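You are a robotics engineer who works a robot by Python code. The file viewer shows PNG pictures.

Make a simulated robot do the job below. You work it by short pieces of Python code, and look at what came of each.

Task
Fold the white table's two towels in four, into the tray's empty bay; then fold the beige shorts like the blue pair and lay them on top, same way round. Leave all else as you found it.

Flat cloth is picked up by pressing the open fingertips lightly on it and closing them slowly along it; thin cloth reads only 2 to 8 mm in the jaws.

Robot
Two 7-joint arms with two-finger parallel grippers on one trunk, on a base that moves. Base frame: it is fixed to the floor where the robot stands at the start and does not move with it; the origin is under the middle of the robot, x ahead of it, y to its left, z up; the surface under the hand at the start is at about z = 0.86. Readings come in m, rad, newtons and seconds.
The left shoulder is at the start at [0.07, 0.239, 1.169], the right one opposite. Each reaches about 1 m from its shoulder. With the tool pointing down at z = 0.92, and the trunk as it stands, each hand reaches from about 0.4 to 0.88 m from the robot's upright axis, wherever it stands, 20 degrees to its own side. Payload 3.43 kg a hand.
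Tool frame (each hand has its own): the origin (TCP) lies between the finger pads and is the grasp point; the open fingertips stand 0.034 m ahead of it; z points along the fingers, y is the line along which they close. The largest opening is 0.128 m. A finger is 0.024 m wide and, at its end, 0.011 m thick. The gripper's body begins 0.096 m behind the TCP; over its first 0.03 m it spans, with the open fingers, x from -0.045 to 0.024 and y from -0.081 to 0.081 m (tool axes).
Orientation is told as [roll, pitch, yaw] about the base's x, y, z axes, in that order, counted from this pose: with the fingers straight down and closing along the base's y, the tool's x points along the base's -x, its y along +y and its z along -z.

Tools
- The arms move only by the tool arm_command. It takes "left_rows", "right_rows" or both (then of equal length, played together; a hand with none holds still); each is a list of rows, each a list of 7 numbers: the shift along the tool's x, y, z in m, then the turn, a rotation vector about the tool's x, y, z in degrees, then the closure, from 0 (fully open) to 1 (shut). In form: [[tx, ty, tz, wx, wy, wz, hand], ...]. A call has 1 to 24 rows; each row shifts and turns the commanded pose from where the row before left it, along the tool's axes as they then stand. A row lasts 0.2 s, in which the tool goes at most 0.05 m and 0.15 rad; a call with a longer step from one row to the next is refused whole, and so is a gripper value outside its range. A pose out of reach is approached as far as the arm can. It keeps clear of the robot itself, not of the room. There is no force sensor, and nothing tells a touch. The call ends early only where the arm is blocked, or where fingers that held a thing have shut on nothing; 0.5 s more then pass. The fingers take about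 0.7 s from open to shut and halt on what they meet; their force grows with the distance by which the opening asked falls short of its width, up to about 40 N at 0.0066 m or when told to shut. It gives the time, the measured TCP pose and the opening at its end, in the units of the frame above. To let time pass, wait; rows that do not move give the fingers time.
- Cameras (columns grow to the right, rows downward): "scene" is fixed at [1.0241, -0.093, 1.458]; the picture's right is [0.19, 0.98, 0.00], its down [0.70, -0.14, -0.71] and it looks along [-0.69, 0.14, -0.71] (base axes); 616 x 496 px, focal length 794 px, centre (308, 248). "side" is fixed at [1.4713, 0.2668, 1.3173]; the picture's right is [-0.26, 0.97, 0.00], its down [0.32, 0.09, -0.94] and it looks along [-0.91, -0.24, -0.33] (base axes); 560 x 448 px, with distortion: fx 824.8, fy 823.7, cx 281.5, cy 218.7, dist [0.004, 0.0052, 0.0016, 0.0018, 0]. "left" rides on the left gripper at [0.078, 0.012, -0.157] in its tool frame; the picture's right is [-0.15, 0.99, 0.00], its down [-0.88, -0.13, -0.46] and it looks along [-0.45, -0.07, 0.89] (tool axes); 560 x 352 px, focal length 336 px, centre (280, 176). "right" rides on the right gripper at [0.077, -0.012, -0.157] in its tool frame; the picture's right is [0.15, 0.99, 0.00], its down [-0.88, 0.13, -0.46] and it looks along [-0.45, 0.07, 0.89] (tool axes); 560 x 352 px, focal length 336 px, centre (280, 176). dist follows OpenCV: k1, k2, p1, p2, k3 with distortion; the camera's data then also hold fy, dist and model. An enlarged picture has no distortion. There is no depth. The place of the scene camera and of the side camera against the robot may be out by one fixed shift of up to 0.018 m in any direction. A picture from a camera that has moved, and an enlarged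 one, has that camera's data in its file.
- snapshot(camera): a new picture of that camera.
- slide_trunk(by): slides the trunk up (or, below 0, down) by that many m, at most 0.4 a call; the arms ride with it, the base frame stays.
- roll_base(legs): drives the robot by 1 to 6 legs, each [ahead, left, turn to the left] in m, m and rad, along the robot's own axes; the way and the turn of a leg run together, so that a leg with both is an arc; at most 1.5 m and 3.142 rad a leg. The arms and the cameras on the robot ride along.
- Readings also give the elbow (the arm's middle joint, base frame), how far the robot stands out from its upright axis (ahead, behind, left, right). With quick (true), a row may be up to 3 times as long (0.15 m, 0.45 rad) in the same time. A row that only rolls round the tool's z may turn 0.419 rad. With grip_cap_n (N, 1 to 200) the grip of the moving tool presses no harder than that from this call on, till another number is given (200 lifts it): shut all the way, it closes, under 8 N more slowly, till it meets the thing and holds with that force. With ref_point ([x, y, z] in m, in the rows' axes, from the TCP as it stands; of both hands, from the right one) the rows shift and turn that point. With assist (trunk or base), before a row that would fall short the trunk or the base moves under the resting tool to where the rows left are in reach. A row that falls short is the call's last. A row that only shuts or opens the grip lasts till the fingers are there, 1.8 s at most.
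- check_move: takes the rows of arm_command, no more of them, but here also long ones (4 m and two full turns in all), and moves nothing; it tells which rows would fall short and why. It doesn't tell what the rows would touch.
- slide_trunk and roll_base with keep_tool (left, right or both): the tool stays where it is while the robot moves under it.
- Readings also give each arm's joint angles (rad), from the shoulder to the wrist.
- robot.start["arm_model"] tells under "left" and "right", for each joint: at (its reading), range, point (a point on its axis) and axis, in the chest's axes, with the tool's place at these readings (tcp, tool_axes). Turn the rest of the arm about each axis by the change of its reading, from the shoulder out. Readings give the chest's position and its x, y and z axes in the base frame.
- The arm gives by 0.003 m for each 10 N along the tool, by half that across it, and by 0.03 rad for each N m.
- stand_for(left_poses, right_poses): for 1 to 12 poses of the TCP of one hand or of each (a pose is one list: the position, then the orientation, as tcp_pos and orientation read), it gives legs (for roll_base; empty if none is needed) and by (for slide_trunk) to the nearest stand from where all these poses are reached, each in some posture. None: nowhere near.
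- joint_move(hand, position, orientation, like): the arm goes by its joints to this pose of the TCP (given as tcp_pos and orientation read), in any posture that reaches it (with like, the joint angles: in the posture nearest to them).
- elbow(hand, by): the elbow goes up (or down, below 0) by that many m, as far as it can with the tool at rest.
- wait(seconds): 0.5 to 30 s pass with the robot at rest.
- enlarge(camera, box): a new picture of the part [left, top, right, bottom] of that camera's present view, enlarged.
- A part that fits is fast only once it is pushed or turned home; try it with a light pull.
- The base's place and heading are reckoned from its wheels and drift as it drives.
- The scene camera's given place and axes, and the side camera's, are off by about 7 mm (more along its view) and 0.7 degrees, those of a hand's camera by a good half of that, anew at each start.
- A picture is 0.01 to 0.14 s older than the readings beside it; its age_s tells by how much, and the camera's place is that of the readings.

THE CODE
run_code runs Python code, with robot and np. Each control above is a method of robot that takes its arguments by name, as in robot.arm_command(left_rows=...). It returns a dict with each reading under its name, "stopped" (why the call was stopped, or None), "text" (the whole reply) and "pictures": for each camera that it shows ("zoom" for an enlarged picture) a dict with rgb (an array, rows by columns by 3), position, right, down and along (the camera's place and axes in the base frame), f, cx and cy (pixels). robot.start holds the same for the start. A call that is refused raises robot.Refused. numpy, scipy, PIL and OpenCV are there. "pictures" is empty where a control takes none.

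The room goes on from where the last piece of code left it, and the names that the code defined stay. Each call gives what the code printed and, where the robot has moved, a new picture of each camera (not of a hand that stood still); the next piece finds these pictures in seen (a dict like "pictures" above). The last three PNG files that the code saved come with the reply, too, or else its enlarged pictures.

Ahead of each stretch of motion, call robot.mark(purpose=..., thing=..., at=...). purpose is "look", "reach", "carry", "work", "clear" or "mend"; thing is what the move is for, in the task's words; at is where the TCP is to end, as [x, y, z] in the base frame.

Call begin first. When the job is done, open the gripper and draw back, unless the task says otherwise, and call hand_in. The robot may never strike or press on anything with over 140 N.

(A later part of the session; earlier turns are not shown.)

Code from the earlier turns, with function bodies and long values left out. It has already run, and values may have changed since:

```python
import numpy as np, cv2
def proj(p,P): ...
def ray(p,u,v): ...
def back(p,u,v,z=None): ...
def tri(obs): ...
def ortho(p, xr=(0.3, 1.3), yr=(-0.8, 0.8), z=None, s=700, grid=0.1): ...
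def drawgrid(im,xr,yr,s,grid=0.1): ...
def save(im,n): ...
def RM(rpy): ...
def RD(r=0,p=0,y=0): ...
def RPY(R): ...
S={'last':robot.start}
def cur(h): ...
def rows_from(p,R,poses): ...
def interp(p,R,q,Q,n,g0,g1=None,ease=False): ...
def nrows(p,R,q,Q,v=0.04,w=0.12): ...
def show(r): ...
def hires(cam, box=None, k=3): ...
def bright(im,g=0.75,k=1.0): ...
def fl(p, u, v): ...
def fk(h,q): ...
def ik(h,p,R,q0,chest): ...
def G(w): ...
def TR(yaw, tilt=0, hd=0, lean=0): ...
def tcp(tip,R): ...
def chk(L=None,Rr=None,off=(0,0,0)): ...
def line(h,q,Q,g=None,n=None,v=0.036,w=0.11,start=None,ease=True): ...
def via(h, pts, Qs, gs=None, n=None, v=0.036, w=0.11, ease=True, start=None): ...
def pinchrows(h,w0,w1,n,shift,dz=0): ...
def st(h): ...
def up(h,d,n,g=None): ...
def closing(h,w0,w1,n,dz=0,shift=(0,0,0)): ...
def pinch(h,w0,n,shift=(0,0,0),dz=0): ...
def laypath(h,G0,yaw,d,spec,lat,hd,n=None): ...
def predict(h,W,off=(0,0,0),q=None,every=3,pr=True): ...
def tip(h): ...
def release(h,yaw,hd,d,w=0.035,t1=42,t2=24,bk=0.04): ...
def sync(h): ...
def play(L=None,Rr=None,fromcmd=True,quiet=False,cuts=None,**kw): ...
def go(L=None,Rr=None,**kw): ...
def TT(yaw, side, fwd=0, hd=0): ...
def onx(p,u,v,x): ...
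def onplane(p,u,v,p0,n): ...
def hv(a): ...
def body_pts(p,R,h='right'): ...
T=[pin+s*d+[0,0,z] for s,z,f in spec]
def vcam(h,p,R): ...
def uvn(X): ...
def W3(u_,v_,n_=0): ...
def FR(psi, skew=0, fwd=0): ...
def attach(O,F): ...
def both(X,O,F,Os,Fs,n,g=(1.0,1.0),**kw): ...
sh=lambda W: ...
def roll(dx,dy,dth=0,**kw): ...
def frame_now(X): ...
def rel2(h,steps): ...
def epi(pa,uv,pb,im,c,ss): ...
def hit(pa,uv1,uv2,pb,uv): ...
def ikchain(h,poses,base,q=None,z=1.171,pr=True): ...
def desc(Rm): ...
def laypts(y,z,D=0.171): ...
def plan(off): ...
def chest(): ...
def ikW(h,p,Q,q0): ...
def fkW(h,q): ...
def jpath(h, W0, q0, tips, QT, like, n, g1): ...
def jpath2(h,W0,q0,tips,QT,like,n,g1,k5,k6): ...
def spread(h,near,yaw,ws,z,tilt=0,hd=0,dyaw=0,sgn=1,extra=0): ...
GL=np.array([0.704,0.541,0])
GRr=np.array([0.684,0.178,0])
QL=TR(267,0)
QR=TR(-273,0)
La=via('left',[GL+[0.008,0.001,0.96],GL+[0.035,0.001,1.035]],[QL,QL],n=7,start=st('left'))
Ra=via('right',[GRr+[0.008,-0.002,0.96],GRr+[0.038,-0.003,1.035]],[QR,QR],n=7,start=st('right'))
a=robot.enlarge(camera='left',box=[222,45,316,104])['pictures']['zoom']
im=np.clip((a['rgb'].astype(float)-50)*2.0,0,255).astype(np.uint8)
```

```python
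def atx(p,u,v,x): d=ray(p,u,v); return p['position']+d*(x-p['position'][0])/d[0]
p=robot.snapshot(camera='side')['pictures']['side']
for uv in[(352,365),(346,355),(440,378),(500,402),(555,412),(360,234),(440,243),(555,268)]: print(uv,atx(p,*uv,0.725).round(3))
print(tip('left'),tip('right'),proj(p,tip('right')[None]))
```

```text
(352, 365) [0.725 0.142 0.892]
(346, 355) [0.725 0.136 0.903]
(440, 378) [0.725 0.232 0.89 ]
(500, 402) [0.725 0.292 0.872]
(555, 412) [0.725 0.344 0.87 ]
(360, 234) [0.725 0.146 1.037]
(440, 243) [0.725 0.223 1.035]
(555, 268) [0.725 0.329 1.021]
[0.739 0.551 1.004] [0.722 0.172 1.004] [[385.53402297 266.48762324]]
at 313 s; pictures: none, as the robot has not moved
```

```python
d=hv(-2.5)
tL0=tip('left');tR0=tip('right')
def lp(h,t0,yaw,spec,n):
    Qs=[TR(yaw,t,-2.5) for s,z,t in spec]
    return via(h,[tcp(np.r_[(t0+s*d)[:2],z],Q) for (s,z,t),Q in zip(spec,Qs)],Qs,n=n,start=st(h))
sp=[(-0.018,0.975,4),(-0.05,0.957,10)]
La=lp('left',tL0,267,sp,6);Ra=lp('right',tR0,-273,sp,6)
robot.mark(purpose='work',thing='white towel',at=[float(v) for v in La[-1][0]])
r=go(La,Ra)
a=robot.enlarge(camera='left',box=[200,40,380,170])['pictures']['zoom']; save(bright(a['rgb'],1.0,1.3),'a.png')
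```

```text
t 314.6 stopped None
left [0.6822, 0.5538, 0.9902] [ 10.    0.1 -92.8] w 0.0054 q [2.002, 0.557, -2.04, 1.836, -1.438, 1.19, 2.717] el [0.472, 0.837, 1.317]
right [0.6677, 0.1749, 0.9895] [-10.   -0.1  86.5] w 0.0063 q [2.065, 0.688, -2.119, 1.922, 1.688, -1.18, -0.356] el [0.445, -0.094, 1.322]
base [0.0511, 0.3958, 0.01] chest [0.0603, 0.3913, 1.1711]
left err mm [-0.9  0.4 -0.3] deg [ 0.  -0.   0.2]
right err mm [ 1.6  0.5 -1. ] deg [ 0.  -0.  -0.5]
at 315 s; pictures: scene, right, left, side, a.png
```

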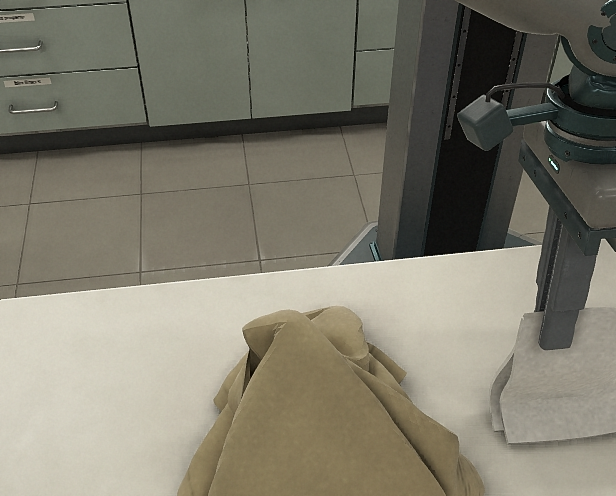

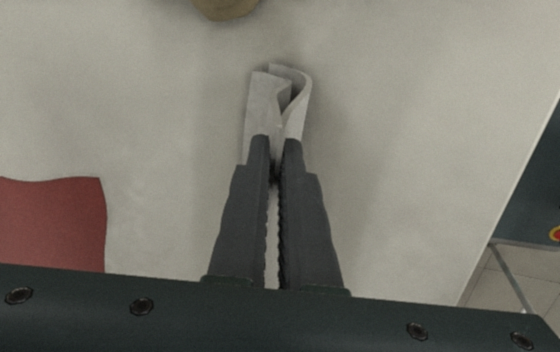

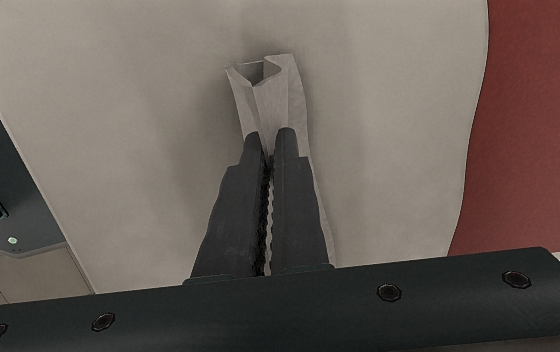

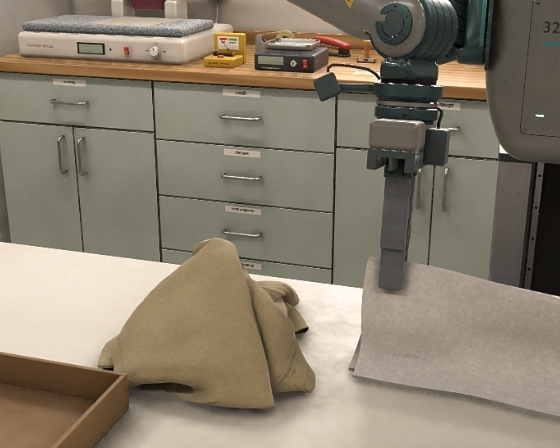

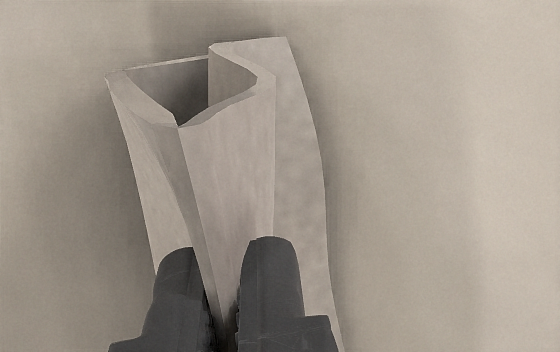

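```python
sp=[(-0.09,0.918,25),(-0.145,0.884,42)]
La=lp('left',tL0,267,sp,7);Ra=lp('right',tR0,-273,sp,7)
r=go(La,Ra,quiet=True)
WL,pl,Ql=release('left',267,-2.5,d); WR,pr,Qr=release('right',-273,-2.5,d)
La=WL+via('left',[pl,pl+[0.01,0,0.05]],[Ql,TR(260,14,-2.5)],[G(0.035),G(0.06)],n=7,start=WL[-1])
Ra=WR+via('right',[pr,pr+[0.01,0,0.05]],[Qr,TR(-280,14,-2.5)],[G(0.035),G(0.06)],n=7,start=WR[-1])
robot.mark(purpose='clear',thing='white towel',at=[float(v) for v in La[-1][0]])
r=go(La,Ra)
```

```text
STOP stopped in row 7 (left hand): the arm was blocked; the commanded pose is now the measured one
['right hand out of reach, approached as far as the arm can: row 6 (row 6: joint 4 at its end (1 is at the shoulder); short by 0.005 m and 0.017 rad)', 'stopped in row 7 (left hand): the arm was blocked; the commanded pose is now the measured one']
left err mm [0. 0. 0.] deg [0. 0. 0.]
right err mm [0. 0. 0.] deg [0. 0. 0.]
STOP stopped in row 5 (left hand): the arm was blocked; the commanded pose is now the measured one
['stopped in row 5 (left hand): the arm was blocked; the commanded pose is now the measured one']
t 318.9 stopped stopped in row 5 (left hand): the arm was blocked; the commanded pose is now the measured one
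left [0.5981, 0.5587, 0.9399] [ 34.7   0.  -92.5] w 0.0345 q [1.225, 0.724, -1.283, 2.412, -2.328, 1.761, 3.019] el [0.445, 0.895, 1.065]
right [0.5805, 0.1785, 0.9328] [-34.5  -0.3  86.4] w 0.0351 q [1.923, 0.768, -2.171, 2.489, 0.829, -1.326, 0.379] el [0.444, -0.123, 1.267]
base [0.0511, 0.3958, 0.01] chest [0.0602, 0.3912, 1.1716]
left err mm [0. 0. 0.] deg [0. 0. 0.]
right err mm [0. 0. 0.] deg [0. 0. 0.]
at 319 s; pictures: scene, right, left, side
```

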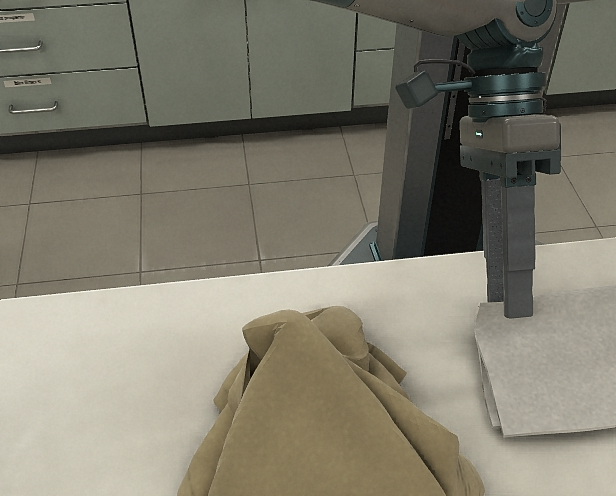

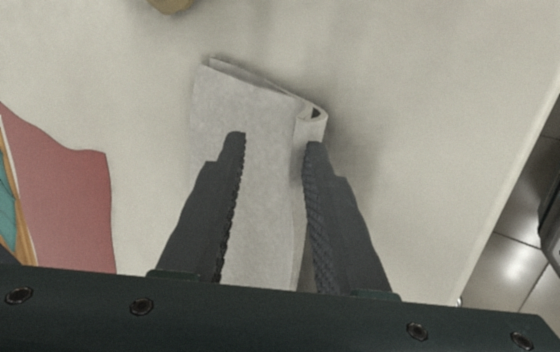

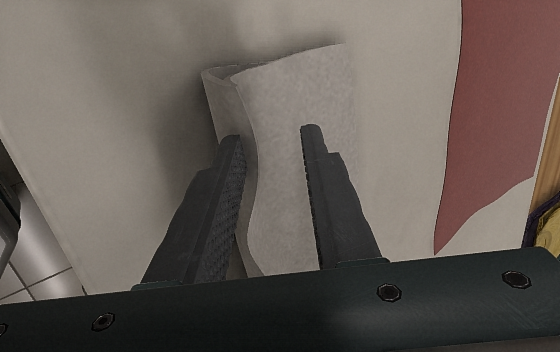

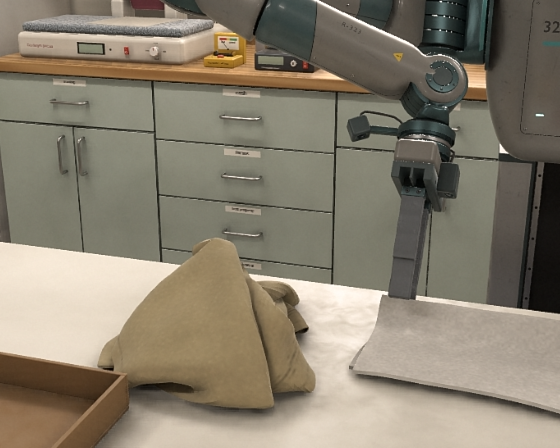

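```python
sync('left');sync('right')
tl=tip('left');tr=tip('right');print(tl,tr)
Q1=TR(255,22,-2.5);Q2=TR(225,5,-2.5)
La=via('left',[tcp(tl+[0.0,0,0.05],Q1),tcp(tl+[0.06,-0.03,0.11],Q2)],[Q1,Q2],[G(0.04),G(0.06)],n=10,start=st('left'))
predict('left',La,every=1)
chk(La)
```

```text
[0.6174478  0.55786358 0.91195428] [0.59972477 0.17743156 0.90477739]
left 0 q [ 1.26  0.73 -1.25  2.4  -2.21  1.78  2.97] e 0.0 elbow [0.46 0.89 1.08] wrist [0.47 0.57 1.15]
left 1 q [ 1.31  0.72 -1.22  2.35 -2.1   1.78  2.89] e 0.0 elbow [0.46 0.89 1.09] wrist [0.49 0.56 1.18]
left 2 q [ 1.35  0.71 -1.2   2.3  -1.98  1.8   2.8 ] e 0.0 elbow [0.47 0.89 1.11] wrist [0.5  0.56 1.2 ]
left 3 q [ 1.39  0.7  -1.19  2.24 -1.88  1.81  2.7 ] e 0.0 elbow [0.47 0.88 1.12] wrist [0.52 0.56 1.22]
left 4 q [ 1.42  0.68 -1.17  2.17 -1.81  1.82  2.57] e 0.0 elbow [0.48 0.88 1.13] wrist [0.54 0.56 1.24]
left 5 q [ 1.45  0.66 -1.17  2.09 -1.74  1.83  2.45] e 0.0 elbow [0.49 0.87 1.14] wrist [0.56 0.56 1.25]
left 6 q [ 1.48  0.62 -1.16  2.01 -1.69  1.85  2.32] e 0.0 elbow [0.5  0.86 1.15] wrist [0.59 0.55 1.27]
left 7 q [ 1.5   0.58 -1.17  1.91 -1.66  1.87  2.2 ] e 0.0 elbow [0.5  0.84 1.16] wrist [0.61 0.55 1.28]
left 8 q [ 1.52  0.55 -1.18  1.82 -1.63  1.89  2.08] e 0.0 elbow [0.51 0.83 1.16] wrist [0.63 0.54 1.29]
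left 9 q [ 1.53  0.51 -1.18  1.74 -1.62  1.91  1.99] e 0.0 elbow [0.52 0.81 1.17] wrist [0.65 0.53 1.29]
every row is in reach
at 319 s; pictures: scene, side
```

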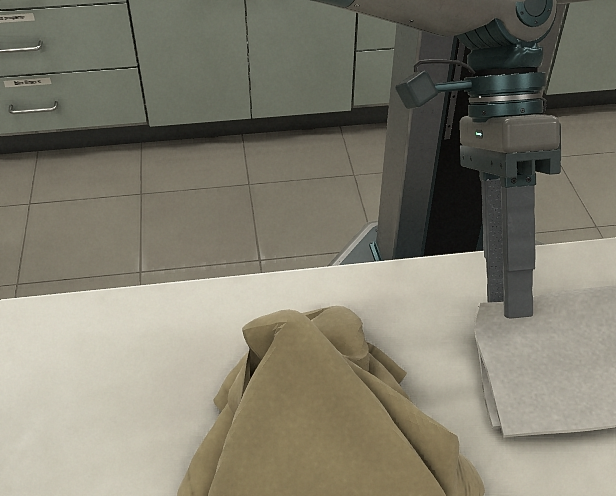

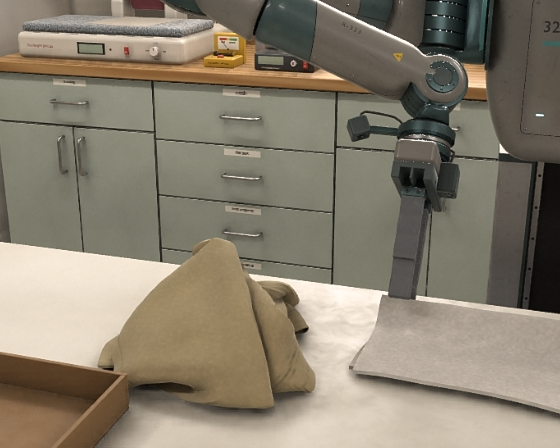

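```python
Q1r=TR(-280,20,-2.5);Q2r=TR(-305,8,-2.5)
Ra=via('right',[tcp(tr+[0,0,0.05],Q1r),tcp(tr+[0.02,0.03,0.11],Q2r)],[Q1r,Q2r],[G(0.04),G(0.06)],n=10,start=st('right'))
chk(La,Ra)
robot.mark(purpose='clear',thing='white towel',at=[float(v) for v in La[-1][0]])
r=go(La,Ra)
```

```text
every row is in reach
t 321.9 stopped None
left [0.6741, 0.5283, 1.0557] [   3.6    3.1 -134.8] w 0.0606 q [1.653, 0.531, -1.358, 1.735, -1.538, 1.772, 1.984] el [0.505, 0.825, 1.211]
right [0.6146, 0.208, 1.0492] [-6.6 -4.3 55.4] w 0.06 q [2.138, 0.681, -2.0, 2.028, 1.805, -1.302, 0.29] el [0.434, -0.091, 1.349]
base [0.0511, 0.3958, 0.01] chest [0.0607, 0.3911, 1.1717]
left err mm [-0.4  0.3 -0.1] deg [-0.1  0.3  0.1]
right err mm [-0.4  0.4  0.8] deg [0.1 0.1 0.2]
at 322 s; pictures: scene, right, left, side
```

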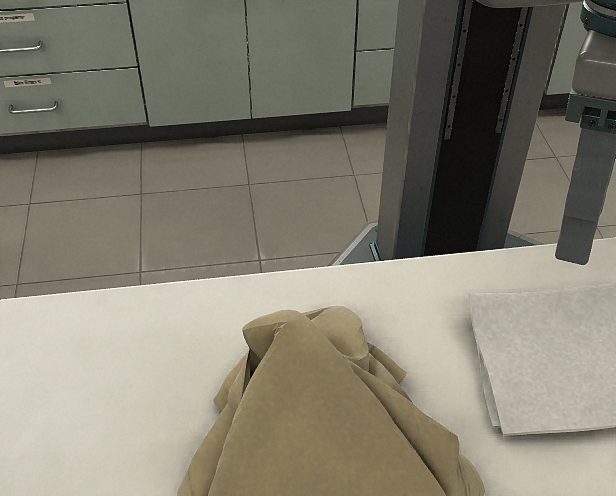

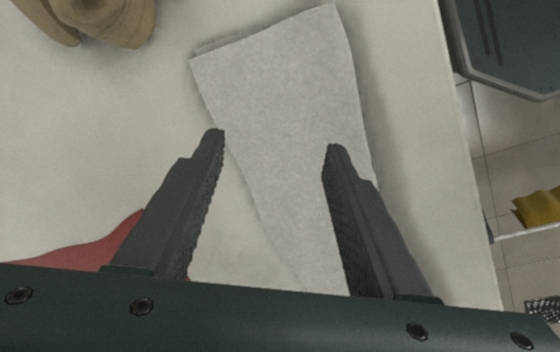

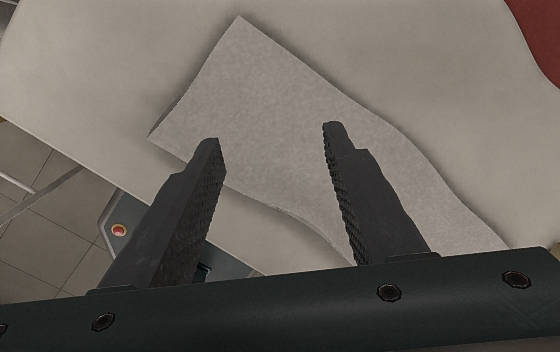

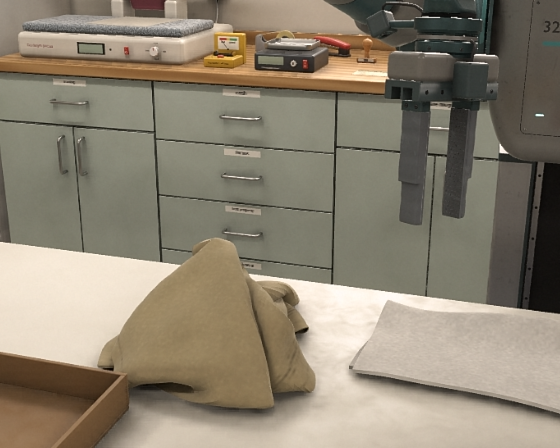

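```python
HL=hires('left',[100,0,540,290],k=2); HRr=hires('right',[150,0,420,310],k=2)
oL=ortho(HL,(0.48,0.8),(0.28,0.64),z=0.868,s=1600,grid=0.05); oR=ortho(HRr,(0.48,0.8),(0.1,0.46),z=0.868,s=1600,grid=0.05)
save(np.hstack([oL,oR]),'o.png')
pics={}
for k,v in list(globals().items()):
    if isinstance(v,dict) and 'rgb' in v and 'position' in v: pics[k]=v
    elif isinstance(v,dict):
        for k2,v2 in v.items():
            if isinstance(v2,dict) and 'rgb' in v2 and 'position' in v2: pics[f'{k}.{k2}']=v2
for k2,v2 in robot.start['pictures'].items(): pics['start.'+k2]=v2
T=np.array([[0.45,0.9,1.01],[0.88,0.79,1.01],[0.6,0.85,0.9]])
for k,v in pics.items():
    ok=((T-v['position'])@v['along']>0.05); uv=proj(v,T); H_,W_=v['rgb'].shape[:2]
    vis=ok&(uv[:,0]>0)&(uv[:,0]<W_)&(uv[:,1]>0)&(uv[:,1]<H_)
    if vis.any(): print(k,vis,v['position'].round(2),v['rgb'].shape)
```

```text
Traceback (most recent call last):
  File "code140", line 9, in <module>
    for k2,v2 in v.items():
                 ~~~~~~~^^
RuntimeError: dictionary changed size during iteration
at 322 s; pictures: o.png
```

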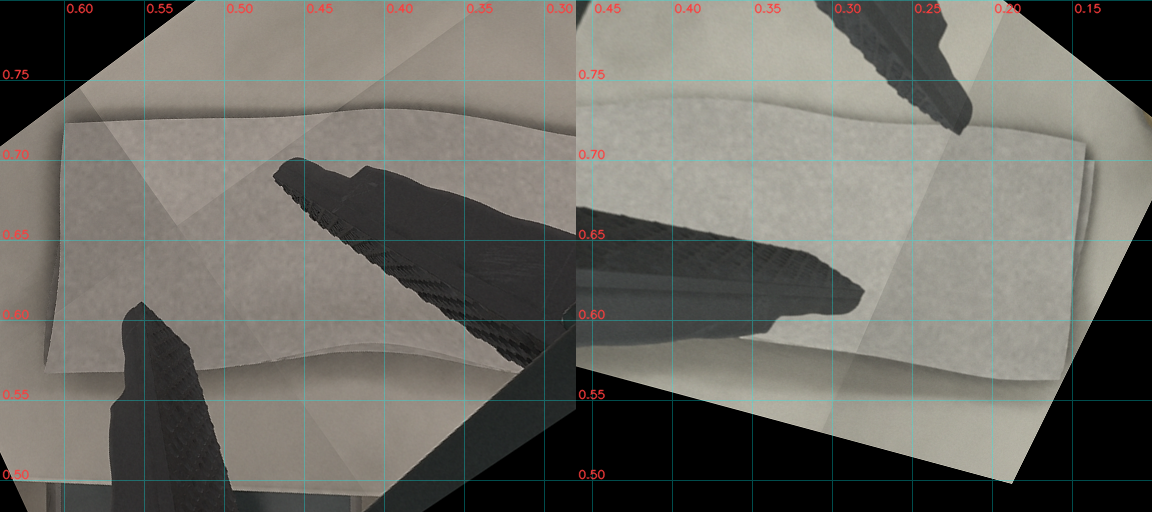

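```python
pics={}
for k,v in list(globals().items()):
    if k=='pics': continue
    if isinstance(v,dict) and 'rgb' in v and 'position' in v: pics[k]=v
    elif isinstance(v,dict):
        for k2,v2 in list(v.items()):
            if isinstance(v2,dict) and 'rgb' in v2 and 'position' in v2: pics[f'{k}.{k2}']=v2
for k2,v2 in robot.start['pictures'].items(): pics['start.'+k2]=v2
T=np.array([[0.45,0.9,1.01],[0.88,0.79,1.01],[0.6,0.85,0.9]])
for k,v in pics.items():
    ok=((T-v['position'])@v['along']>0.05); uv=proj(v,T); H_,W_=v['rgb'].shape[:2]
    vis=ok&(uv[:,0]>0)&(uv[:,0]<W_)&(uv[:,1]>0)&(uv[:,1]<H_)
    if vis.any(): print(k,vis,v['position'].round(2),v['rgb'].shape)
def safe(L=None,Rr=None,off=(0,0,0)):
    for h,W in(('left',L),('right',Rr)):
        if not W: continue
        q=np.array(S['last'][h+'_joint angles']);E=[];Qs=[];er=[]
        for p,Q,g in W:
            q,e=ikW(h,np.array(p)-np.array(off),Q,q);E.append(fkW(h,q)[2][3]+np.array(off));Qs.append(q);er.append(e)
        E=np.array(E);Qs=np.array(Qs);i=E[:,2].argmin()
        print(h,'lowest elbow',E[i].round(2),'end',E[-1].round(2),'maxerr',round(max(er),3),'\n  qmin',Qs.min(0).round(2),'\n  qmax',Qs.max(0).round(2))
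QL=TR(177,12,177);QR=TR(-363,12,-3)
FL=np.array([0.703,0.374,0.8675]);FN=np.array([0.603,0.381,0.8675])
La=via('left',[tcp(FL+[0.02,0.015,0.075],QL),tcp(FL+[0,0,0.02],QL)],[QL,QL],[0.0,0.0],n=11,start=st('left'))
Ra=via('right',[tcp(FN+[-0.012,-0.015,0.075],QR),tcp(FN+[0,0,0.02],QR)],[QR,QR],[0.0,0.0],n=11,start=st('right'))
safe(La,Ra);chk(La,Ra)
```

```text
v.P1.left [False  True  True] [0.43 0.32 1.49] (352, 560, 3)
v.Zb [False  True False] [ 0.63 -0.05  1.28] (352, 560, 3)
v.P2.left [False False  True] [0.54 0.26 1.38] (352, 560, 3)
v.P3 [ True  True  True] [0.61 0.18 1.32] (352, 560, 3)
v.H3 [ True  True  True] [0.61 0.18 1.32] (720, 1680, 3)
v.Pa [ True  True  True] [0.83 0.07 1.28] (352, 560, 3)
v.pl_ [False False  True] [0.75 0.45 1.25] (352, 560, 3)
v.pc2 [False False  True] [0.75 0.45 1.25] (352, 560, 3)
v.Hr [ True  True  True] [ 0.7  -0.2   1.33] (840, 840, 3)
v.P.right [ True  True  True] [0.83 0.07 1.28] (352, 560, 3)
v.Zb2 [False  True  True] [0.83 0.07 1.28] (352, 560, 3)
P1.left [False  True  True] [0.43 0.32 1.49] (352, 560, 3)
Zb [False  True False] [ 0.63 -0.05  1.28] (352, 560, 3)
P2.left [False False  True] [0.54 0.26 1.38] (352, 560, 3)
P3 [ True  True  True] [0.61 0.18 1.32] (352, 560, 3)
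H3 [ True  True  True] [0.61 0.18 1.32] (720, 1680, 3)
Pa [ True  True  True] [0.83 0.07 1.28] (352, 560, 3)
pl_ [False False  True] [0.75 0.45 1.25] (352, 560, 3)
pc2 [False False  True] [0.75 0.45 1.25] (352, 560, 3)
Hr [ True  True  True] [ 0.7  -0.2   1.33] (840, 840, 3)
P.right [ True  True  True] [0.83 0.07 1.28] (352, 560, 3)
Zb2 [False  True  True] [0.83 0.07 1.28] (352, 560, 3)
left lowest elbow [0.56 0.64 1.13] end [0.56 0.64 1.13] maxerr 0.0 
  qmin [ 1.47  0.08 -1.44  1.05 -1.53  1.76  0.93] 
  qmax [ 1.65  0.48 -1.36  1.66 -1.49  1.82  1.89]
right lowest elbow [0.53 0.09 1.32] end [0.53 0.09 1.32] maxerr 0.0 
  qmin [ 1.97  0.22 -2.11  2.    1.55 -1.28  0.42] 
  qmax [ 2.14  0.65 -2.    2.08  1.81 -1.06  1.8 ]
every row is in reach
at 322 s; pictures: scene, side
```

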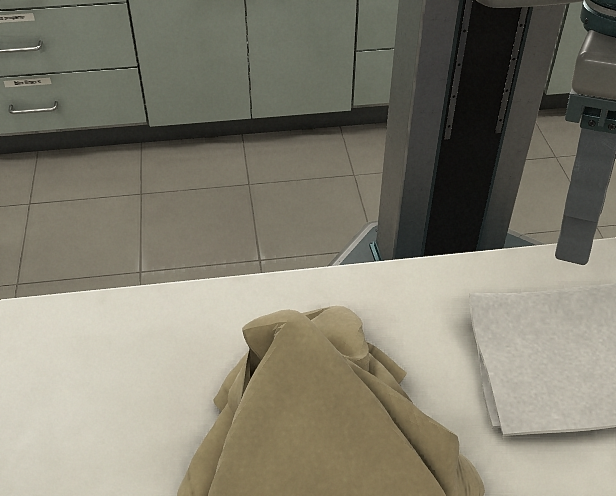

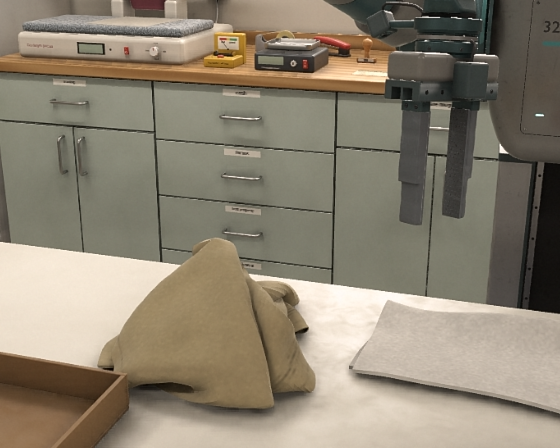

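```python
robot.mark(purpose='reach',thing='white towel',at=[float(v) for v in La[-1][0]])
r=go(La,Ra)
```

```text
t 325.4 stopped None
left [0.7103, 0.3744, 0.9212] [-1.00e-01 -1.19e+01  1.77e+02] w 0.1281 q [1.496, 0.093, -1.475, 1.134, -1.508, 1.733, 0.993] el [0.552, 0.643, 1.143]
right [0.5958, 0.3826, 0.9228] [  0.8 -12.2  -3.3] w 0.1281 q [1.983, 0.22, -2.11, 2.007, 1.539, -1.042, 1.81] el [0.524, 0.091, 1.326]
base [0.0511, 0.3958, 0.01] chest [0.0609, 0.3912, 1.1714]
left err mm [0.2 0.8 0.4] deg [ 0.1 -0.1 -0. ]
right err mm [-0.1  1.2  2. ] deg [ 0.8 -0.2 -0.2]
at 325 s; pictures: scene, right, left, side
```

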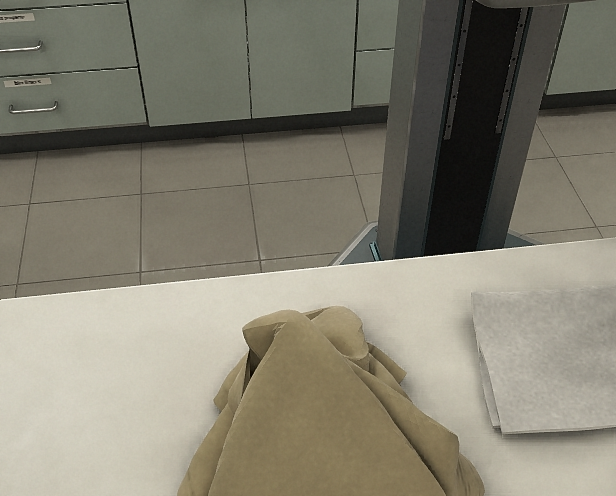

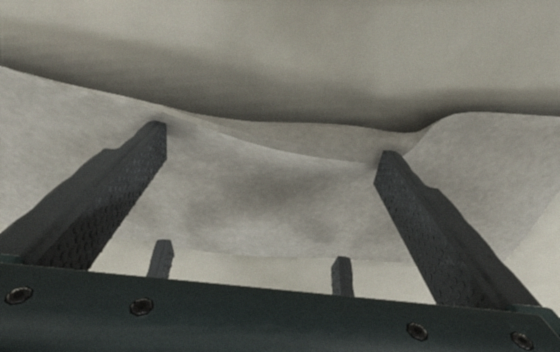

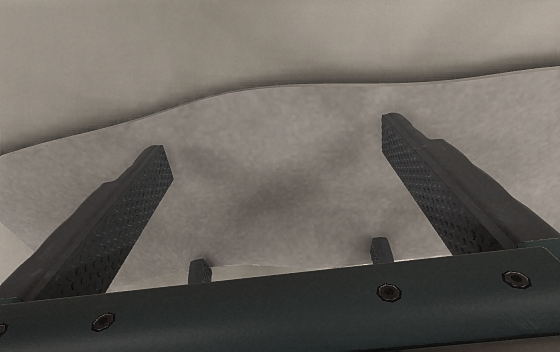

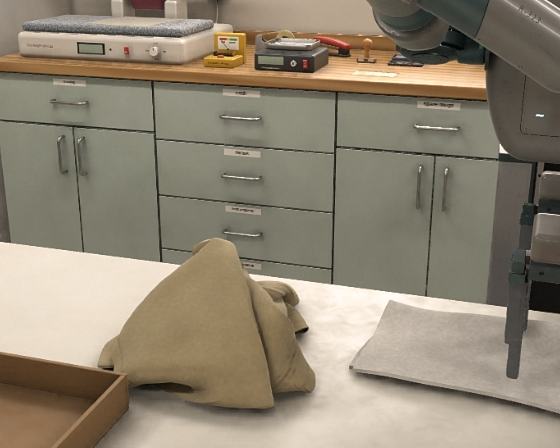

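```python
FL=np.array([0.700,0.374,0.8675]);FN=np.array([0.604,0.381,0.8675])
pL=tcp(FL,QL);pR=tcp(FN,QR)
La=via('left',[pL],[QL],n=3,start=st('left'));Ra=via('right',[pR],[QR],n=3,start=st('right'))
robot.mark(purpose='work',thing='white towel',at=[float(v) for v in pL])
r=go(La,Ra)
a=robot.enlarge(camera='left',box=[100,50,460,200])['pictures']['zoom']; save(bright(a['rgb'],1.0,1.3),'a.png')
```

```text
t 326.4 stopped None
left [0.7078, 0.3749, 0.9022] [-1.00e-01 -1.18e+01  1.77e+02] w 0.1281 q [1.471, 0.096, -1.489, 1.143, -1.524, 1.71, 0.993] el [0.551, 0.644, 1.132]
right [0.597, 0.3824, 0.9048] [  1.1 -12.2  -3.5] w 0.1281 q [1.95, 0.215, -2.128, 2.0, 1.497, -1.03, 1.831] el [0.529, 0.092, 1.313]
base [0.0511, 0.3958, 0.01] chest [0.0605, 0.3911, 1.1716]
left err mm [0.7 1.3 1.4] deg [ 0.1 -0.2 -0. ]
right err mm [0.1 1.  4. ] deg [ 1.1 -0.3 -0.3]
at 327 s; pictures: scene, right, left, side, a.png
```

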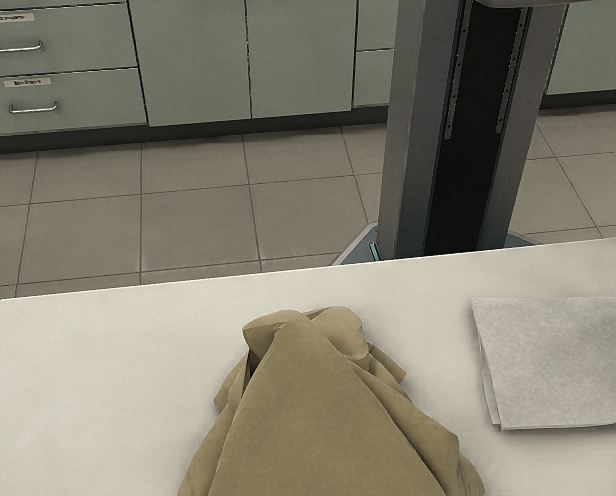

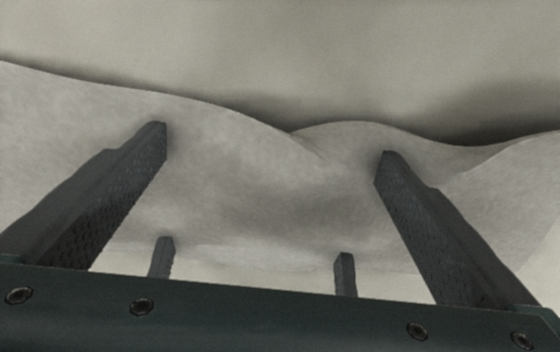

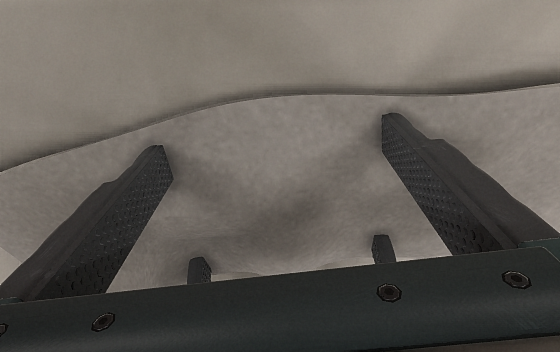

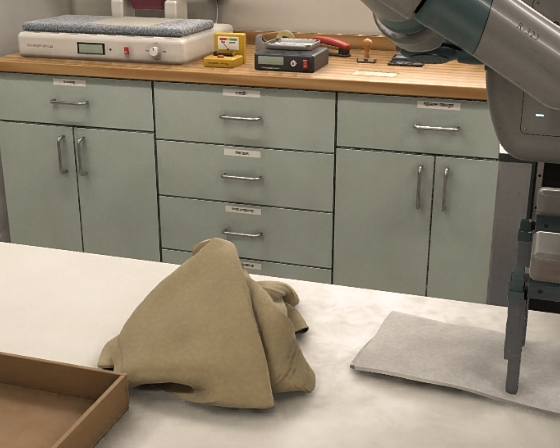

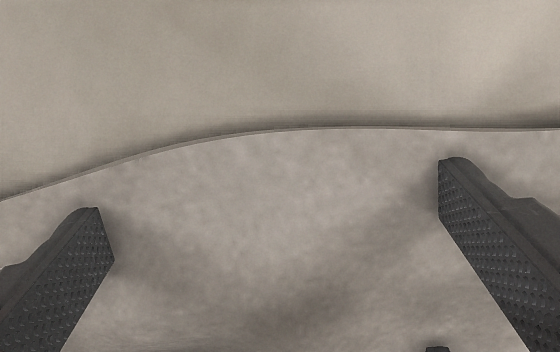

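```python
ws=[0.118,0.108,0.098,0.088,0.08,0.08]
La=[(pL-[0,0,0.001],QL,G(w)) for w in ws];Ra=[(pR,QR,G(w)) for w in ws]
r=go(La,Ra)
a=robot.enlarge(camera='left',box=[130,50,430,220])['pictures']['zoom']
b=robot.enlarge(camera='side',box=[450,330,560,420])['pictures']['zoom']
save(np.hstack([bright(a['rgb'],1.0,1.3),cv2.resize(b['rgb'],(440,352))]),'a.png')
```

```text
t 328.8 stopped None
left [0.7081, 0.3743, 0.9016] [ 1.000e-01 -1.210e+01  1.771e+02] w 0.0798 q [1.47, 0.094, -1.485, 1.134, -1.52, 1.71, 0.988] el [0.551, 0.643, 1.131]
right [0.5965, 0.3818, 0.9029] [ -0.2 -12.1  -3.2] w 0.0795 q [1.95, 0.202, -2.129, 1.993, 1.508, -1.044, 1.824] el [0.53, 0.098, 1.313]
base [0.0511, 0.3958, 0.01] chest [0.0602, 0.3912, 1.1714]
left err mm [1.  0.7 1.8] deg [-0.1  0.1  0.1]
right err mm [-0.4  0.4  2.1] deg [-0.2 -0.1 -0.3]
at 329 s; pictures: scene, right, left, side, a.png
```

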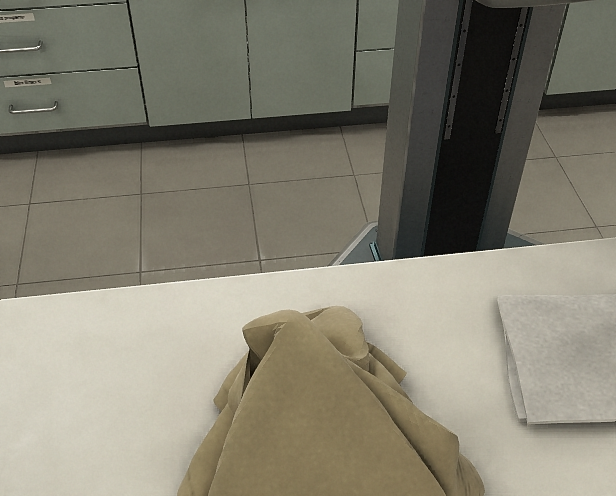

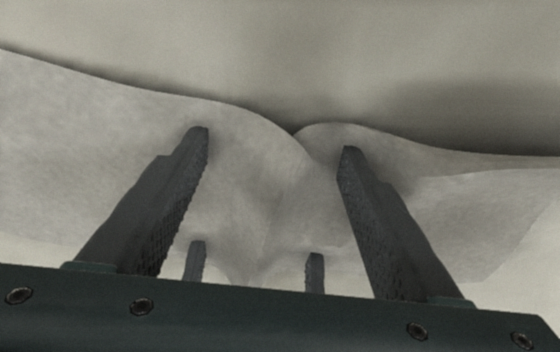

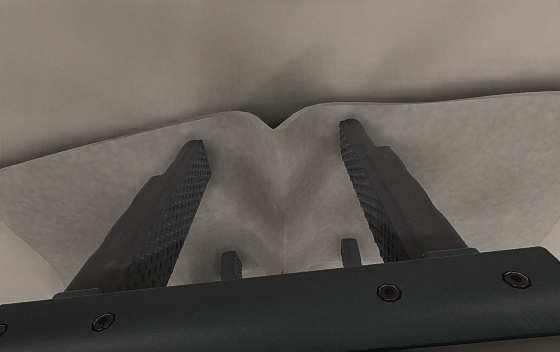

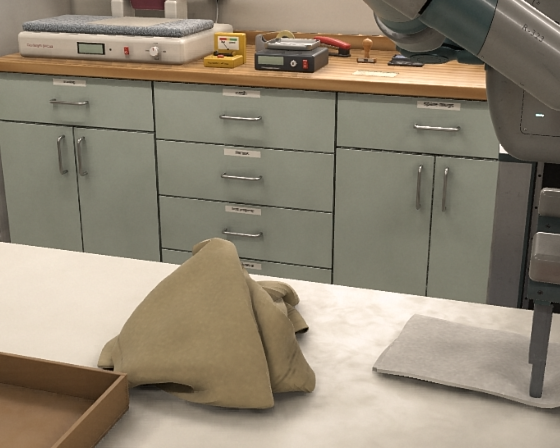

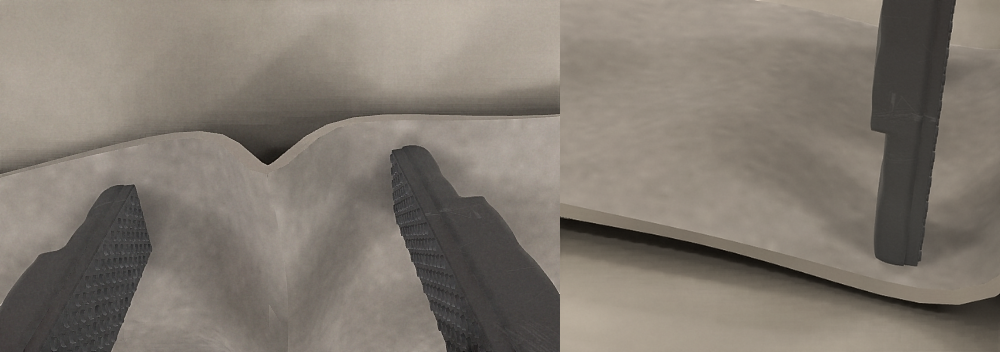

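```python
a=robot.enlarge(camera='left',box=[228,85,322,144])['pictures']['zoom']
im=(np.clip(a['rgb'].astype(float)/160,0,1)**0.6*255).astype(np.uint8); save(cv2.resize(im,None,fx=1.6,fy=1.6),'a.png')
b=robot.enlarge(camera='scene',box=[470,280,616,440])['pictures']['zoom']; save(b['rgb'],'b.png')
for z in(0.868,0.88,0.89,0.9,0.91): print(z,back(seen['left'],273,128,z).round(3))
print(back(seen['left'],240,110,0.868),back(seen['left'],335,102,0.868))
```

```text
0.868 [0.716 0.376 0.868]
0.88 [0.723 0.375 0.88 ]
0.89 [0.729 0.373 0.89 ]
0.9 [0.735 0.372 0.9  ]
0.91 [0.741 0.371 0.91 ]
[0.73115003 0.39154692 0.868     ] [0.72487448 0.33851699 0.868     ]
at 329 s; pictures: a.png, b.png
```

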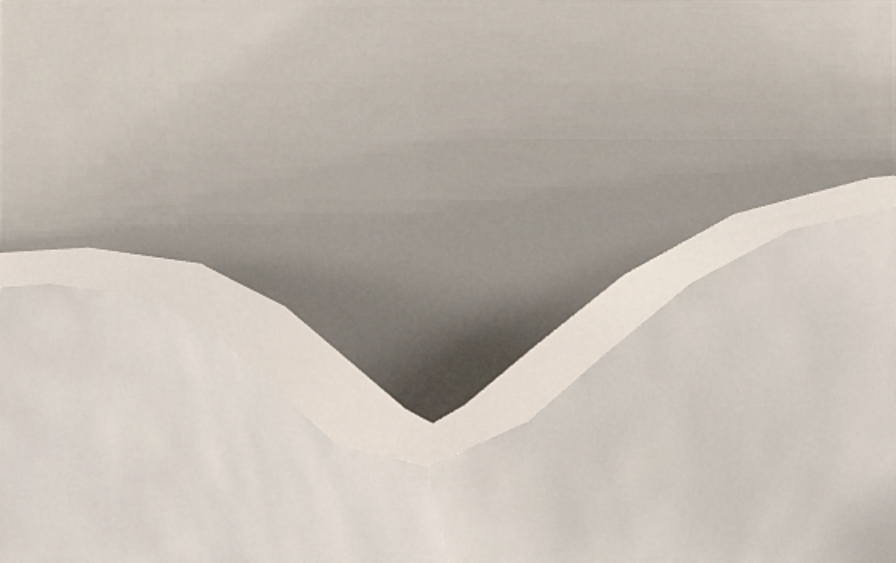

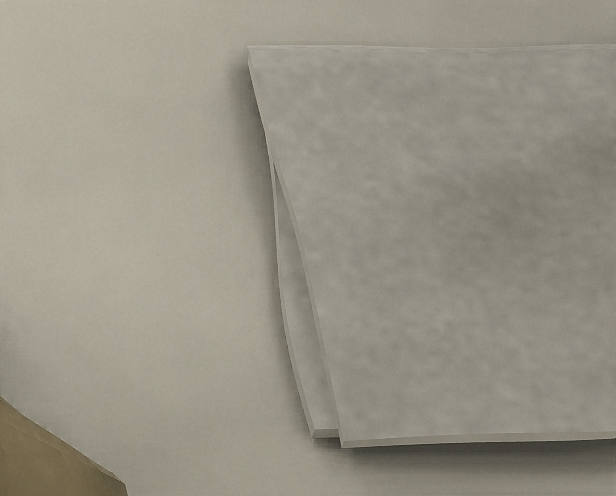

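```python
ws=[0.07,0.06,0.052,0.052]
La=[(pL-[0,0,0.001],QL,G(w)) for w in ws];Ra=[(pR,QR,G(w)) for w in ws]
r=go(La,Ra)
a=robot.enlarge(camera='left',box=[180,70,380,196])['pictures']['zoom']
b=robot.enlarge(camera='scene',box=[470,280,616,440])['pictures']['zoom']
save(np.hstack([bright(a['rgb'],0.8,1.2),cv2.resize(b['rgb'],(437,352))]),'a.png')
```

```text
t 331.4 stopped None
left [0.7078, 0.3741, 0.9017] [-1.000e-01 -1.180e+01  1.771e+02] w 0.0504 q [1.471, 0.094, -1.489, 1.14, -1.524, 1.709, 0.993] el [0.551, 0.644, 1.131]
right [0.5965, 0.3812, 0.9031] [  0.  -12.1  -3. ] w 0.0501 q [1.948, 0.206, -2.128, 1.995, 1.506, -1.042, 1.82] el [0.53, 0.096, 1.312]
base [0.0511, 0.3958, 0.01] chest [0.0601, 0.391, 1.1714]
left err mm [0.7 0.5 1.9] deg [ 0.1 -0.2  0.1]
right err mm [-0.4 -0.2  2.3] deg [-0.  -0.1  0. ]
at 332 s; pictures: scene, right, left, side, a.png
```

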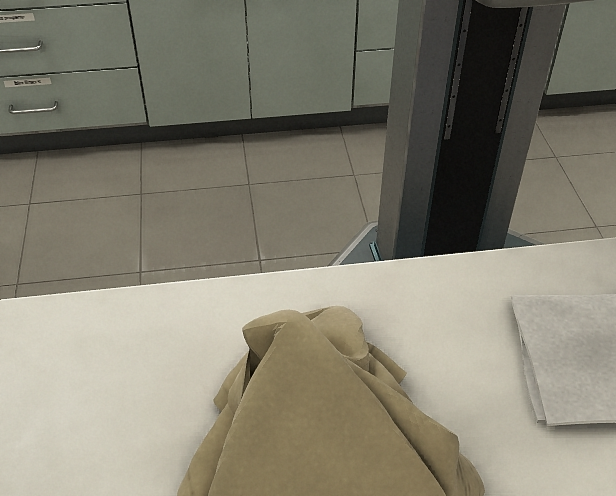

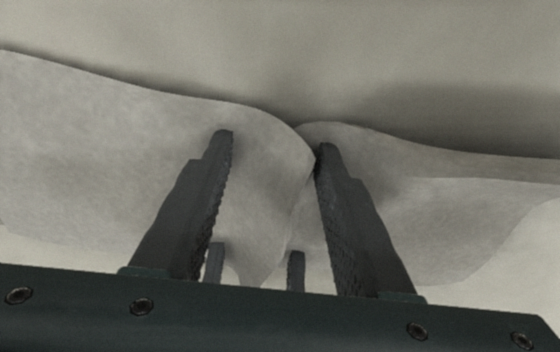

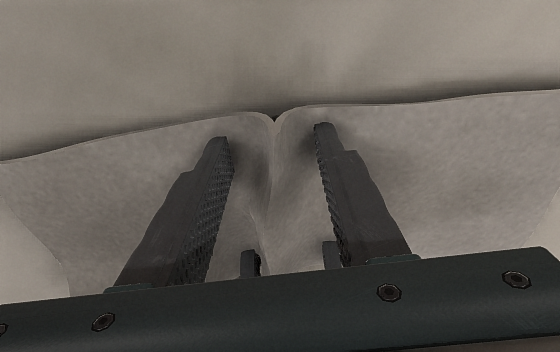

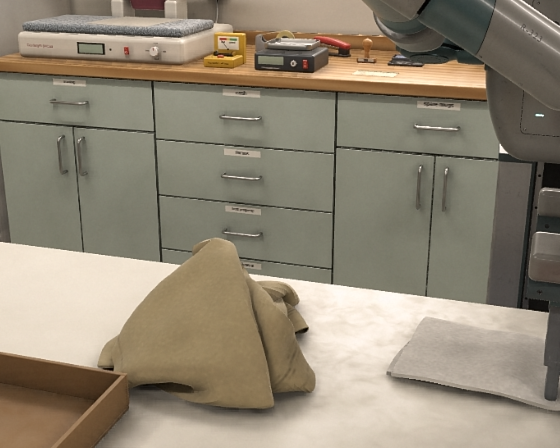

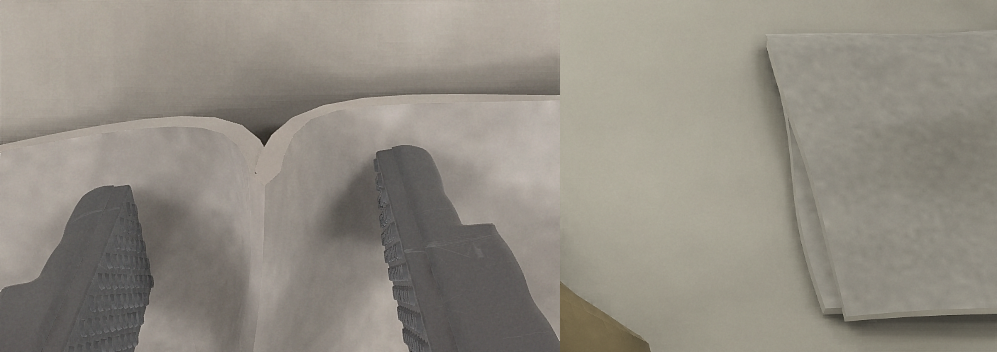

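```python
La=[(pL+[0,0,0.004],QL,G(0.05)),(pL+[0,0,0.004],QL,G(0.05)),(pL+[0,0,0.004],QL,1.0)];Ra=[(pR+[0,0,0.005],QR,G(0.05)),(pR+[0,0,0.005],QR,G(0.05)),(pR+[0,0,0.005],QR,1.0)]
r=go(La,Ra)
```

```text
t 333.8 stopped None
left [0.7081, 0.3732, 0.9056] [ -0.5 -12.  177.7] w 0.0099 q [1.477, 0.089, -1.489, 1.134, -1.518, 1.717, 1.004] el [0.551, 0.641, 1.134]
right [0.5962, 0.3819, 0.9074] [  0.2 -12.2  -2.9] w 0.0096 q [1.963, 0.204, -2.133, 2.0, 1.513, -1.033, 1.819] el [0.528, 0.097, 1.318]
base [0.0511, 0.3958, 0.01] chest [0.0607, 0.391, 1.1714]
left err mm [ 1.  -0.4  0.8] deg [ 0.5 -0.   0.6]
right err mm [-0.7  0.5  1.6] deg [ 0.2 -0.2  0.1]
at 334 s; pictures: scene, right, left, side
```

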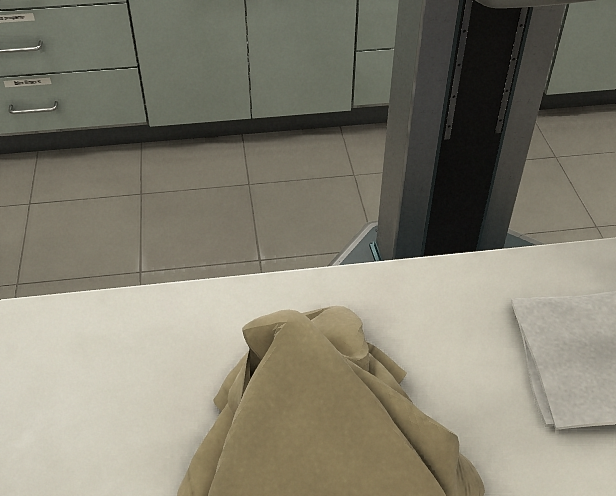

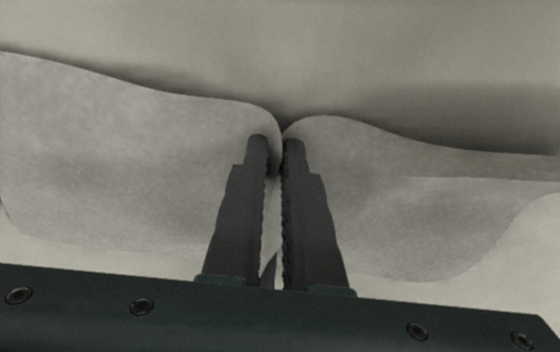

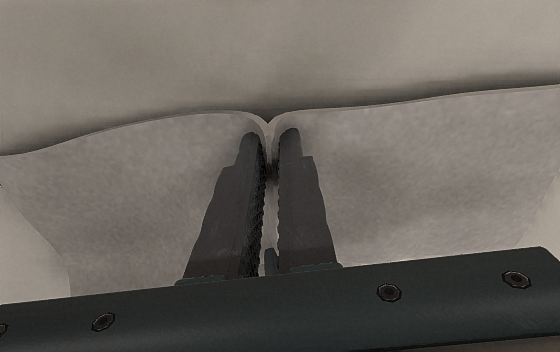

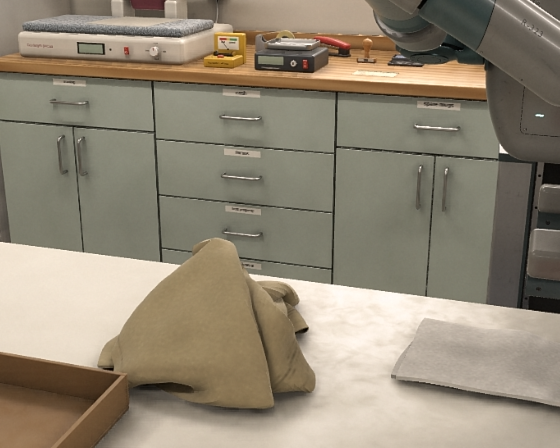

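```python
O=(tip('left')+tip('right'))/2; F=FR(-4); X=attach(O,F); print(O,tip('left')-tip('right'))
off=np.array([0.18-0.051,-0.164-0.396,0])
Lu,Ru=both(X,O,F,[O+[0,0,0.10],O+[0.01,0,0.21]],[F,FR(-1)],n=9)
O1=O+[0.01,0,0.21];F1=FR(-1)
O2=np.array([0.93,-0.19,1.13])-off+[0.07,0,0]; F2=FR(88,0,35)
Lt,Rt=both(X,O1,F1,[np.array([0.74,0.375,1.13]),O2],[FR(50,0,8),F2],n=18)
safe(Lu+Lt,Ru+Rt); chk((Lu+Lt)[1::2],(Ru+Rt)[1::2]); print(O2)
path=[((1.112,-0.19,1.07),50),((1.10,-0.19,1.035),50),((1.045,-0.19,0.99),46),((0.985,-0.19,0.94),42),((0.93,-0.191,0.893),38)]
Lb,Rb=both(X,O2+off,F2,[np.array(p) for p,f in path],[FR(88,0,f) for p,f in path],n=22)
qL=np.array(S['last']['left_joint angles']);qR=np.array(S['last']['right_joint angles'])
for h,W1,W2 in(('left',Lu+Lt,Lb),('right',Ru+Rt,Rb)):
    q=np.array(S['last'][h+'_joint angles'])
    for p,Q,g in W1: q,e=ikW(h,p,Q,q)
    for i,(p,Q,g) in enumerate(W2):
        q,e=ikW(h,p-off,Q,q)
        if i%4==1: print(h,i,q.round(2),round(e,3),(fkW(h,q)[2][3]+off).round(2))
```

```text
[0.652  0.3775 0.872 ] [ 0.096 -0.007 -0.001]
left lowest elbow [0.56 0.64 1.14] end [0.53 0.74 1.25] maxerr 0.0 
  qmin [ 1.49  0.04 -1.47  0.96 -1.83  1.32  1.  ] 
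  qmax [ 1.79  0.34 -1.32  1.36 -1.32  1.96  2.53]
right lowest elbow [0.53 0.09 1.33] end [0.5  0.01 1.33] maxerr 0.0 
  qmin [ 1.99  0.21 -2.11  1.44  1.54 -1.41 -0.54] 
  qmax [ 2.22  0.43 -1.78  2.    1.94 -1.05  1.79]
every row is in reach
[0.871 0.37  1.13 ]
left 1 [ 1.73  0.29 -1.4   1.23 -1.87  1.24  2.45] 0.0 [0.67 0.17 1.24]
left 5 [ 1.66  0.25 -1.44  1.11 -2.01  1.05  2.41] 0.0 [0.68 0.15 1.21]
left 9 [ 1.57  0.31 -1.48  1.26 -2.19  0.97  2.56] 0.0 [0.67 0.17 1.17]
left 13 [ 1.52  0.38 -1.5   1.49 -2.24  1.06  2.72] 0.0 [0.67 0.21 1.15]
left 17 [ 1.46  0.43 -1.53  1.66 -2.28  1.13  2.83] 0.0 [0.66 0.22 1.13]
left 21 [ 1.42  0.46 -1.55  1.77 -2.3   1.17  2.91] 0.0 [0.65 0.23 1.11]
right 1 [ 1.95  0.38 -1.8   1.32  1.5  -1.04 -0.6 ] 0.0 [ 0.65 -0.53  1.32]
right 5 [ 1.87  0.34 -1.84  1.21  1.34 -0.87 -0.59] 0.0 [ 0.66 -0.52  1.28]
right 9 [ 1.79  0.38 -1.89  1.35  1.09 -0.8  -0.36] 0.0 [ 0.66 -0.53  1.25]
right 13 [ 1.77  0.45 -1.9   1.57  1.   -0.87 -0.2 ] 0.0 [ 0.66 -0.56  1.24]
right 17 [ 1.73  0.49 -1.92  1.73  0.94 -0.93 -0.07] 0.0 [ 0.65 -0.58  1.22]
right 21 [ 1.7   0.52 -1.93  1.84  0.89 -0.97  0.01] 0.0 [ 0.65 -0.59  1.21]
at 334 s; pictures: scene, side
```

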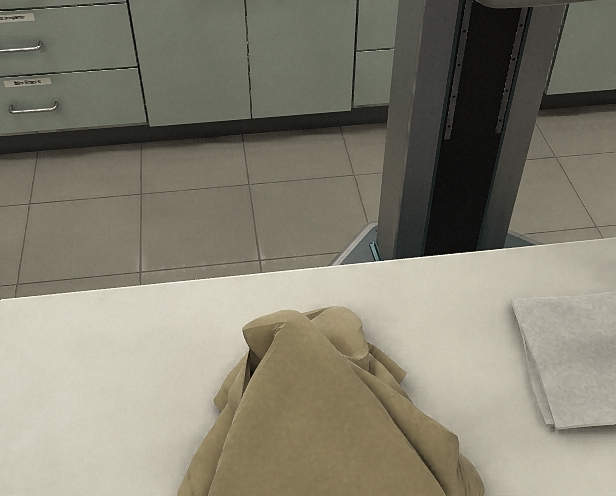

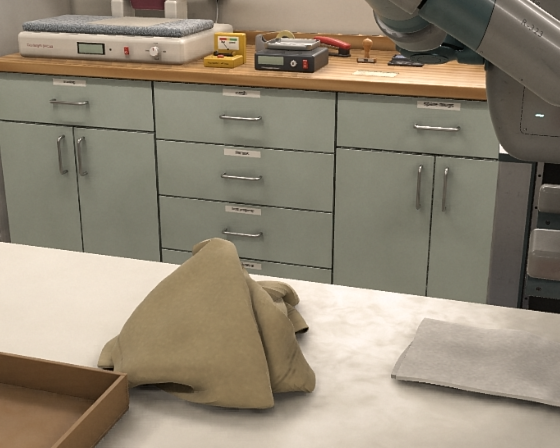

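```python
robot.mark(purpose='work',thing='white towel',at=[float(v) for v in Lt[-1][0]])
La,Ra=both(X,O,F,[O+[0,0,0.10],O+[0.015,0,0.205],np.array([0.75,0.372,1.13]),O2],[F,FR(4),FR(52,0,10),F2],n=24)
r=go(La,Ra)
```

```text
t 339.2 stopped None
left [0.8555, 0.426, 1.1579] [ 35.3 -10.1 -98.4] w 0.0093 q [1.911, 0.337, -1.656, 1.354, -1.655, 1.152, 2.555] el [0.514, 0.746, 1.309]
right [0.8497, 0.3155, 1.1571] [-35.2  -9.7  95.4] w 0.0087 q [1.997, 0.428, -1.787, 1.442, 1.534, -1.098, -0.529] el [0.499, 0.007, 1.332]
base [0.0511, 0.3958, 0.01] chest [0.0616, 0.391, 1.1721]
left err mm [1.3 0.2 1.1] deg [ 0.3  0.3 -0.3]
right err mm [-0.  -0.  -0.5] deg [ 0.4  0.4 -0.3]
at 340 s; pictures: scene, right, left, side
```

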